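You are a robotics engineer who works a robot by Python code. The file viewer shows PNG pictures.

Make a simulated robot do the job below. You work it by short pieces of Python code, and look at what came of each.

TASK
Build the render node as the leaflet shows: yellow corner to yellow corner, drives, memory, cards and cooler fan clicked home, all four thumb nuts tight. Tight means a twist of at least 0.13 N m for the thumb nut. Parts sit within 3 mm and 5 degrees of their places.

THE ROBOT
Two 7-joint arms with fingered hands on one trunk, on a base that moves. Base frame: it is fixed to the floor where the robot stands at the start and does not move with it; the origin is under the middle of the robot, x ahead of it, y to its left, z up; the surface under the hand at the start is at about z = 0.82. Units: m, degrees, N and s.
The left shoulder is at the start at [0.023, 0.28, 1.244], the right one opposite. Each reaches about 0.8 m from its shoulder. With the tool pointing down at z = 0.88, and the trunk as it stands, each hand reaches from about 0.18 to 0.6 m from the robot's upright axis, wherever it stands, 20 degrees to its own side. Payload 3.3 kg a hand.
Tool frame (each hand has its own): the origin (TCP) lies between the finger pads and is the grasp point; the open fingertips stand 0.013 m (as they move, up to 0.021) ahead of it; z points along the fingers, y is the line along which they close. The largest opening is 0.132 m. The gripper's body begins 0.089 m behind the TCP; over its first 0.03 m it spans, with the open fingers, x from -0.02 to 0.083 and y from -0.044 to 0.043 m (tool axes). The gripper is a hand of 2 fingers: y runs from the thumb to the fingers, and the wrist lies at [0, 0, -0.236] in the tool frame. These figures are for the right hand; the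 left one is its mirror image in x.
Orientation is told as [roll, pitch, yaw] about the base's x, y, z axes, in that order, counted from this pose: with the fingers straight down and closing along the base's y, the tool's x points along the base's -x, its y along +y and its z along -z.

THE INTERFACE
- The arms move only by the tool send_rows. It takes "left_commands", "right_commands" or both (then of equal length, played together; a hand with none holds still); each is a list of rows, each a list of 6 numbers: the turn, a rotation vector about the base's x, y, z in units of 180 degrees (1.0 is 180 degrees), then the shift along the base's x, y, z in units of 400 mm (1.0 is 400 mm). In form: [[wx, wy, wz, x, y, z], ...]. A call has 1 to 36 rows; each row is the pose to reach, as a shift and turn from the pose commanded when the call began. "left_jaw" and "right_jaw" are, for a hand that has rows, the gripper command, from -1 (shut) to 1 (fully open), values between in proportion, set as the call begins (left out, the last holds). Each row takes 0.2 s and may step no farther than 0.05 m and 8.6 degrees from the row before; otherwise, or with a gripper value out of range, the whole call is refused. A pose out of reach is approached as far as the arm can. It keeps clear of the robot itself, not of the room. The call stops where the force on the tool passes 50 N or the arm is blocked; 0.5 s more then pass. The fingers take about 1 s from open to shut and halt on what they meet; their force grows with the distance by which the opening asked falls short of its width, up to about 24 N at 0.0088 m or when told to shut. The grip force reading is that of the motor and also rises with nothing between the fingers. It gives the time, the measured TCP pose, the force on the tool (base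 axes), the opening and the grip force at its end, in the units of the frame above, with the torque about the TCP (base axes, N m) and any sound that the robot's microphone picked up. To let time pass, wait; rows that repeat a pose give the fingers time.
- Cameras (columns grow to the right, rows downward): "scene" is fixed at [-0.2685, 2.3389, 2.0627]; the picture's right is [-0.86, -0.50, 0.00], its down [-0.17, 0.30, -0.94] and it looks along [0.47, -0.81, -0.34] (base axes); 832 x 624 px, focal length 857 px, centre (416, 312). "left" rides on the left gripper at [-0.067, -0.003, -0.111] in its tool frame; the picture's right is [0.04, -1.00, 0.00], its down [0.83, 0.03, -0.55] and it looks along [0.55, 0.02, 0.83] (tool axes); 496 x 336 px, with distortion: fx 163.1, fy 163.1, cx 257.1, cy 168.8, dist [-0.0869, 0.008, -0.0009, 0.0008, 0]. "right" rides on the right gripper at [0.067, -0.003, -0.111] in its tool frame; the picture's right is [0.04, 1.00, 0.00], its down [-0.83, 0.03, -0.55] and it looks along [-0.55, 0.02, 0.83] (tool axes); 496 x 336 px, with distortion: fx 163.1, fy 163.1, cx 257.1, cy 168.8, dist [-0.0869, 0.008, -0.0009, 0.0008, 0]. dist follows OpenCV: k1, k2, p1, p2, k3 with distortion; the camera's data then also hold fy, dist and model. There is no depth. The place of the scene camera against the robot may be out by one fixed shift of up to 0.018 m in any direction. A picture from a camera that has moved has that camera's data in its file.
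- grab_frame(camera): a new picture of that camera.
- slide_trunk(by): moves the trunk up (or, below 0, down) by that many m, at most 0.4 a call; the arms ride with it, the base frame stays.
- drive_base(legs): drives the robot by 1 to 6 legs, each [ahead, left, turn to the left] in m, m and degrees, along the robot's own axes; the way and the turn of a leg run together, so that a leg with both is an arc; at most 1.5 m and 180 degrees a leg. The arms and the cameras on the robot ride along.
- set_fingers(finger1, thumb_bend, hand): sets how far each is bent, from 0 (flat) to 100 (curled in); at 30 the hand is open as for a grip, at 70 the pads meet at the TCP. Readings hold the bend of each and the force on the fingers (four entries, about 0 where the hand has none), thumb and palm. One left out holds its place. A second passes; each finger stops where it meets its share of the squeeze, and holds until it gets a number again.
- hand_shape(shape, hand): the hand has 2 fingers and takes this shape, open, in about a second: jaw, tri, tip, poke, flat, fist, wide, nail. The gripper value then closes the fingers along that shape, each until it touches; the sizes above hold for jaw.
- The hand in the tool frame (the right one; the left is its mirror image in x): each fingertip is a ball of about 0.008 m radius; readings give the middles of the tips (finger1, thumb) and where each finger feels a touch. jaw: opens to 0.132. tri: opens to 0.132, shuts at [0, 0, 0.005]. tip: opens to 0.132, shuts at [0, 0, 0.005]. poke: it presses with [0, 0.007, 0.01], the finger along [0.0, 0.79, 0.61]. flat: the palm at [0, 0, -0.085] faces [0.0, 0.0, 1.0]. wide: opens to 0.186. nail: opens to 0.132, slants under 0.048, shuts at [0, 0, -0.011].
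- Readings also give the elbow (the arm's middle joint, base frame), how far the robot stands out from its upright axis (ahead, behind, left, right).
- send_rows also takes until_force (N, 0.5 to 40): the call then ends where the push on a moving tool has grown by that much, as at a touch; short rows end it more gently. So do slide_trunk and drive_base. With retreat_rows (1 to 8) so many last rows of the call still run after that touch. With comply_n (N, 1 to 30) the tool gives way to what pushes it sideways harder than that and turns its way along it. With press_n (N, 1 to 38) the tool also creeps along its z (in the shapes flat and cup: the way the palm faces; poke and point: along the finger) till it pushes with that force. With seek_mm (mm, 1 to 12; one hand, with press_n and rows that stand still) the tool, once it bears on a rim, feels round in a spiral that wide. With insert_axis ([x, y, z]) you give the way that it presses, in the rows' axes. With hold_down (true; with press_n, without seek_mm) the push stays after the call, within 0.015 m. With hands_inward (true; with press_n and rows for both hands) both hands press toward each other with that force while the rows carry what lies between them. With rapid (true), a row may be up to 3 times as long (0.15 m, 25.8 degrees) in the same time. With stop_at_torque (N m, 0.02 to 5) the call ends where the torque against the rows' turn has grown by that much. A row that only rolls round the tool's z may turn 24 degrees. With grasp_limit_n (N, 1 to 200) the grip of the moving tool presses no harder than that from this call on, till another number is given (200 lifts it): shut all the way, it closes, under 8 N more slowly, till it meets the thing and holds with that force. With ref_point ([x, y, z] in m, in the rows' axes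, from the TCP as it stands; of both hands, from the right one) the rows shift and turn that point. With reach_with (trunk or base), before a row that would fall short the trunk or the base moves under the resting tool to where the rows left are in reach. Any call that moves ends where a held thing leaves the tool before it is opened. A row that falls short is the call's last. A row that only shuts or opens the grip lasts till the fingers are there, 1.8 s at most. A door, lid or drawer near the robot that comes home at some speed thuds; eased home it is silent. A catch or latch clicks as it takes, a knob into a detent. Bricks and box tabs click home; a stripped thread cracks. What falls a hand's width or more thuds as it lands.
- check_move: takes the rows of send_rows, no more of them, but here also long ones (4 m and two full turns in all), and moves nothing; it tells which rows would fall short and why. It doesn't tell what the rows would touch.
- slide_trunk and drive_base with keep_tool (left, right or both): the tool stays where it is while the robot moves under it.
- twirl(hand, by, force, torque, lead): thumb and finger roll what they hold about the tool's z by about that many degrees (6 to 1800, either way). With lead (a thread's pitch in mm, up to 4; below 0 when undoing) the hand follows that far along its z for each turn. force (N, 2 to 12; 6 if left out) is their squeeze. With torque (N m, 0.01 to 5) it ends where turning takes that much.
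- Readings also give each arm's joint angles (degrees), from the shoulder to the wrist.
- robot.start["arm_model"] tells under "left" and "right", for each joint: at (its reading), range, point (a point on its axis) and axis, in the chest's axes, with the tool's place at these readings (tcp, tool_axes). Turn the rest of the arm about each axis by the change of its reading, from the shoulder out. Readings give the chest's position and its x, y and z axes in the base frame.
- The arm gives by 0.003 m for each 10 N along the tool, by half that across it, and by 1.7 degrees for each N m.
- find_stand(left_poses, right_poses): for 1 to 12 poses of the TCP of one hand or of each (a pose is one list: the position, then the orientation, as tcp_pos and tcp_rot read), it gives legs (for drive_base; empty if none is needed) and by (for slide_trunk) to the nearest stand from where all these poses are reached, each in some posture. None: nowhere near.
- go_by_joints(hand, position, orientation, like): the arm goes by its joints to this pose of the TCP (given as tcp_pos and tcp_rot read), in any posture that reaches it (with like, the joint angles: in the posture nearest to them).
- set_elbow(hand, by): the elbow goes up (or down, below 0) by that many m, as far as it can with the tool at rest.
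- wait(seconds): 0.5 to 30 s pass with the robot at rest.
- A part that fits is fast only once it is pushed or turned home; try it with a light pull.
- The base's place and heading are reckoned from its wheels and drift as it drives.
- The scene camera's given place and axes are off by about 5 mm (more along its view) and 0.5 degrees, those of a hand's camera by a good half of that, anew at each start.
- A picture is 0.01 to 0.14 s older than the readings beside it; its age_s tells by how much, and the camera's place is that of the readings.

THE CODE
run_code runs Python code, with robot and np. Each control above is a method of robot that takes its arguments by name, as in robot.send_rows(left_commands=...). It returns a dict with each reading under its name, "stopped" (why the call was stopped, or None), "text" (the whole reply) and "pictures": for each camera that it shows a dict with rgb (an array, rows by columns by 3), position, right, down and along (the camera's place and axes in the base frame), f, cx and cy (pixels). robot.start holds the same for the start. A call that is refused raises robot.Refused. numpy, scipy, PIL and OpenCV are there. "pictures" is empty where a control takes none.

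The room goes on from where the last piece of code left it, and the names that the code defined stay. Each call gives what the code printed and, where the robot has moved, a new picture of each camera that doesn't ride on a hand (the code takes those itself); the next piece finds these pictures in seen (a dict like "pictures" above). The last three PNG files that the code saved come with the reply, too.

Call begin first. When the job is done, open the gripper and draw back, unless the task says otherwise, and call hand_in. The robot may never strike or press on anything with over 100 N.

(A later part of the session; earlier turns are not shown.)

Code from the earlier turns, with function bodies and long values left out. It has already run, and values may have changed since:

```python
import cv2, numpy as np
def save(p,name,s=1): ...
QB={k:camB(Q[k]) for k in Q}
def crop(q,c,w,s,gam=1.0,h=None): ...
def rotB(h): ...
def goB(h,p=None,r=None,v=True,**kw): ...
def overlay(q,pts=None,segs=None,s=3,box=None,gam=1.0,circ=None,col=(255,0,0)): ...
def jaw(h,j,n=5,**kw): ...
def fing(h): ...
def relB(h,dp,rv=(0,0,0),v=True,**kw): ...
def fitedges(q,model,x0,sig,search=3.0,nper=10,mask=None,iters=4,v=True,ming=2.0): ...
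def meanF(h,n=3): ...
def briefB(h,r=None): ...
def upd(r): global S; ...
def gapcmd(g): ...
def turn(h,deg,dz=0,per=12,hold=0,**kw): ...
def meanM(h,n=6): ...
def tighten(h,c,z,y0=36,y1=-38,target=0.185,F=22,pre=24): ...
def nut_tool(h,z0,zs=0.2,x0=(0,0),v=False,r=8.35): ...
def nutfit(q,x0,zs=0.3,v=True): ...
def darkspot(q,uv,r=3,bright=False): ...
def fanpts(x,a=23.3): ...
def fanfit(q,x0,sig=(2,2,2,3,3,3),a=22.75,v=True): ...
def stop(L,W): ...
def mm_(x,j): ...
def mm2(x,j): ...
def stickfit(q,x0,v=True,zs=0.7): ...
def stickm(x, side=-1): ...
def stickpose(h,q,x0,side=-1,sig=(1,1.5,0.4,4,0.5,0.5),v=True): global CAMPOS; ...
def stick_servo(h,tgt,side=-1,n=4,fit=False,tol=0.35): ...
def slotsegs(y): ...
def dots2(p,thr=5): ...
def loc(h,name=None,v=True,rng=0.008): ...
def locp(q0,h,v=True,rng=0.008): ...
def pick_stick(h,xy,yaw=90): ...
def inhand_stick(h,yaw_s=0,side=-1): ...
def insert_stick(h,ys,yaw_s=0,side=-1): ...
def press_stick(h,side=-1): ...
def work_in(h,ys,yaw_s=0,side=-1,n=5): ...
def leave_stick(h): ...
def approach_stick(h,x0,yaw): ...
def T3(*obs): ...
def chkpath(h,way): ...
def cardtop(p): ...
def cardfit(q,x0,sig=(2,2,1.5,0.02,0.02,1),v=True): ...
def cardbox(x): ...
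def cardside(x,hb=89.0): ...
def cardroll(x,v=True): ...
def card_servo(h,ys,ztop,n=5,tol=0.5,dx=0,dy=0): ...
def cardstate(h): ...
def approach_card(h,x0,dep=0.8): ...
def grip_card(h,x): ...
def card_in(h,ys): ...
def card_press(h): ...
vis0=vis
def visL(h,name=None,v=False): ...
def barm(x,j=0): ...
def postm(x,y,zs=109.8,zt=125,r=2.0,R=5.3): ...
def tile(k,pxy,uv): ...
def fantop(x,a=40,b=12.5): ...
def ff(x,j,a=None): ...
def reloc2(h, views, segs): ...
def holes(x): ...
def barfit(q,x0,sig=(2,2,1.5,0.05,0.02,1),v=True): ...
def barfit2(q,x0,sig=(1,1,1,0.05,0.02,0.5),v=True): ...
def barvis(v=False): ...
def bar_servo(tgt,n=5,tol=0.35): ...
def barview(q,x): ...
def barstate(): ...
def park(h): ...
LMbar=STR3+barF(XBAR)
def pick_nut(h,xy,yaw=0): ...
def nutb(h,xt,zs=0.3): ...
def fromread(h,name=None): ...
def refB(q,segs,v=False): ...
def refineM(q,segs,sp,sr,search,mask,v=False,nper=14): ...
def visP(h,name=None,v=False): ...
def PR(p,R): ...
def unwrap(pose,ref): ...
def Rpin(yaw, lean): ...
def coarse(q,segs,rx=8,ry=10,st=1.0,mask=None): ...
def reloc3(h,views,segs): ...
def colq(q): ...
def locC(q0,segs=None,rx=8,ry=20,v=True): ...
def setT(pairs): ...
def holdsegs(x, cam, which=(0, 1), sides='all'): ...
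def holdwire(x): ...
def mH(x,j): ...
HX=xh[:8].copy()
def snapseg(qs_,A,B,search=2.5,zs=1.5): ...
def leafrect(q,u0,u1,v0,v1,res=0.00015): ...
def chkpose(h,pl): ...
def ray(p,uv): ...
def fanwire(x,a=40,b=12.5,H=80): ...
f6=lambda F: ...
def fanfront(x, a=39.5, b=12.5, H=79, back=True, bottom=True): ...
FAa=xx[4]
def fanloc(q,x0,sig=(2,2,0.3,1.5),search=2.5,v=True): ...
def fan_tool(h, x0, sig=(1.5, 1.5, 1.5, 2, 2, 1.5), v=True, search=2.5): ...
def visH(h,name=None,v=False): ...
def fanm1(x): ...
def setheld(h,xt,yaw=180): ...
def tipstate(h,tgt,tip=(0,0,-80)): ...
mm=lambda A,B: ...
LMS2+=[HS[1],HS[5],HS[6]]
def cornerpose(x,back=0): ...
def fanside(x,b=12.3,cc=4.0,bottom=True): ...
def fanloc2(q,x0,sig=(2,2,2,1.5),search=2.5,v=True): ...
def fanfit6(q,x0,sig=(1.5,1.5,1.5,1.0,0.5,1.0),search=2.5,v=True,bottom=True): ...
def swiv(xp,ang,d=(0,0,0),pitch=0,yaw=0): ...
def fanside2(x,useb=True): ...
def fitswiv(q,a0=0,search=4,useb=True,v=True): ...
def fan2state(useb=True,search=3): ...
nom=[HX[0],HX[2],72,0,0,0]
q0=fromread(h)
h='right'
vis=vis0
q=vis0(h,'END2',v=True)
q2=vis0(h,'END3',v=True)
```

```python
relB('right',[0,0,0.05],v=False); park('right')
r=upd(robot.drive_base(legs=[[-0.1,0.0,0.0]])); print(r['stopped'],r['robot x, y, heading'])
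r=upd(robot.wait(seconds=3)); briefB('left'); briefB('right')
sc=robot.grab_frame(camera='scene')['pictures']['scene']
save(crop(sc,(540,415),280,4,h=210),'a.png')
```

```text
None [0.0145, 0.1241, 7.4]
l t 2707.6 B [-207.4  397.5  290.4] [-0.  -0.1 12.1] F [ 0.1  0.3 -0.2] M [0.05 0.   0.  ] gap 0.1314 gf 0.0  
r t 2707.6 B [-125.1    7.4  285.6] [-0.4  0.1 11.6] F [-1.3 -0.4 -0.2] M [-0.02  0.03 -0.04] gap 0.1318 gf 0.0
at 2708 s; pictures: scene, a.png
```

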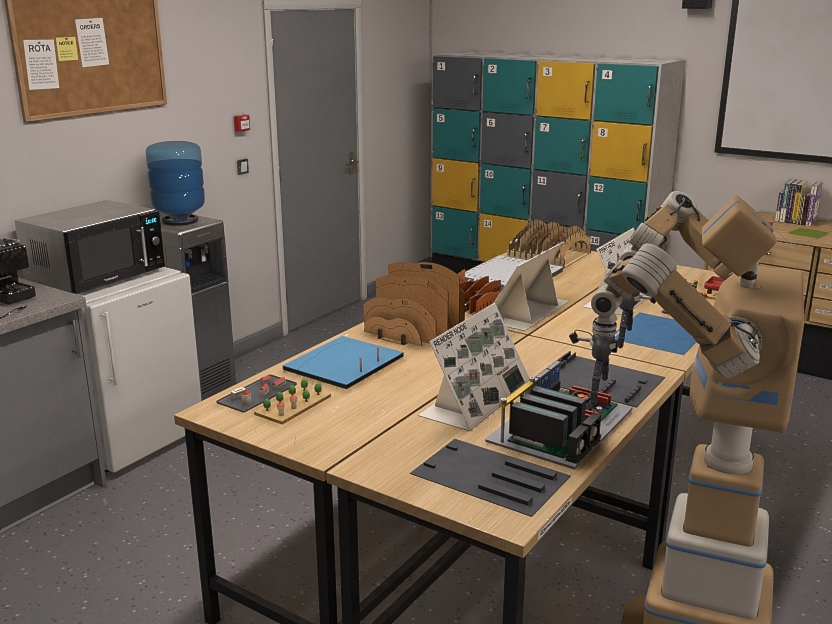

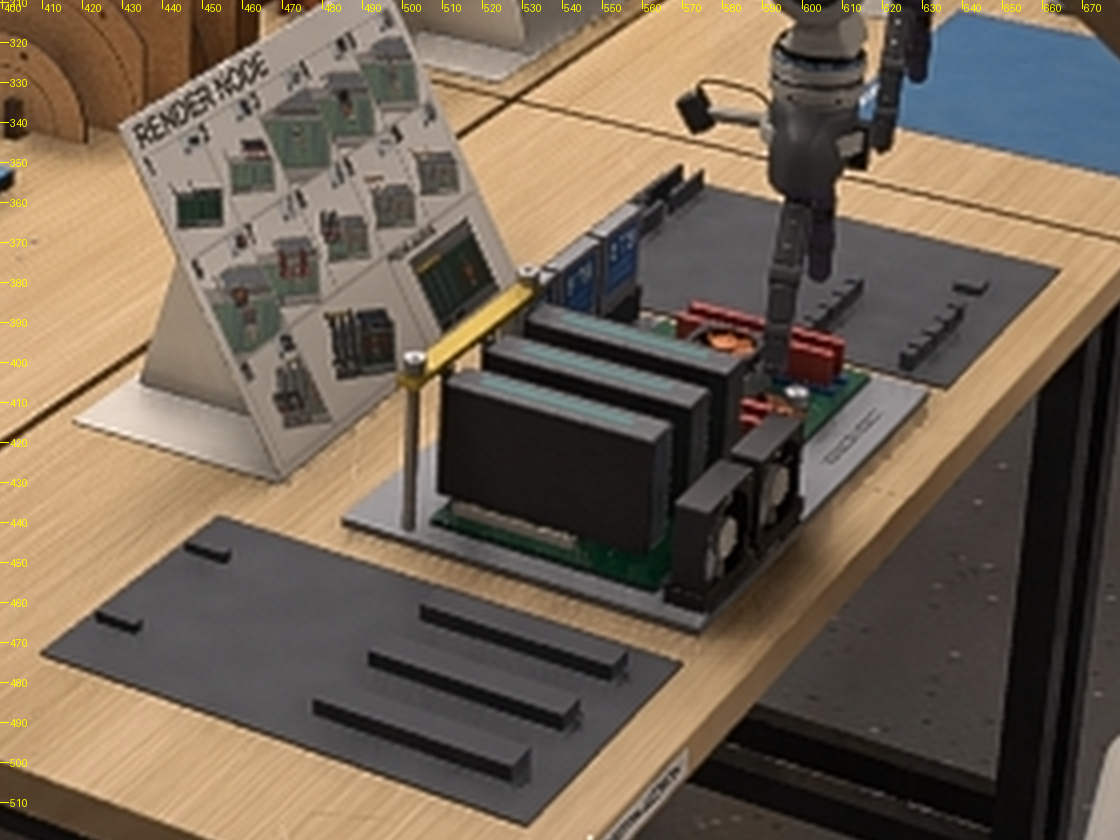

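Request:
hand_in()

```text
Handed in.
```

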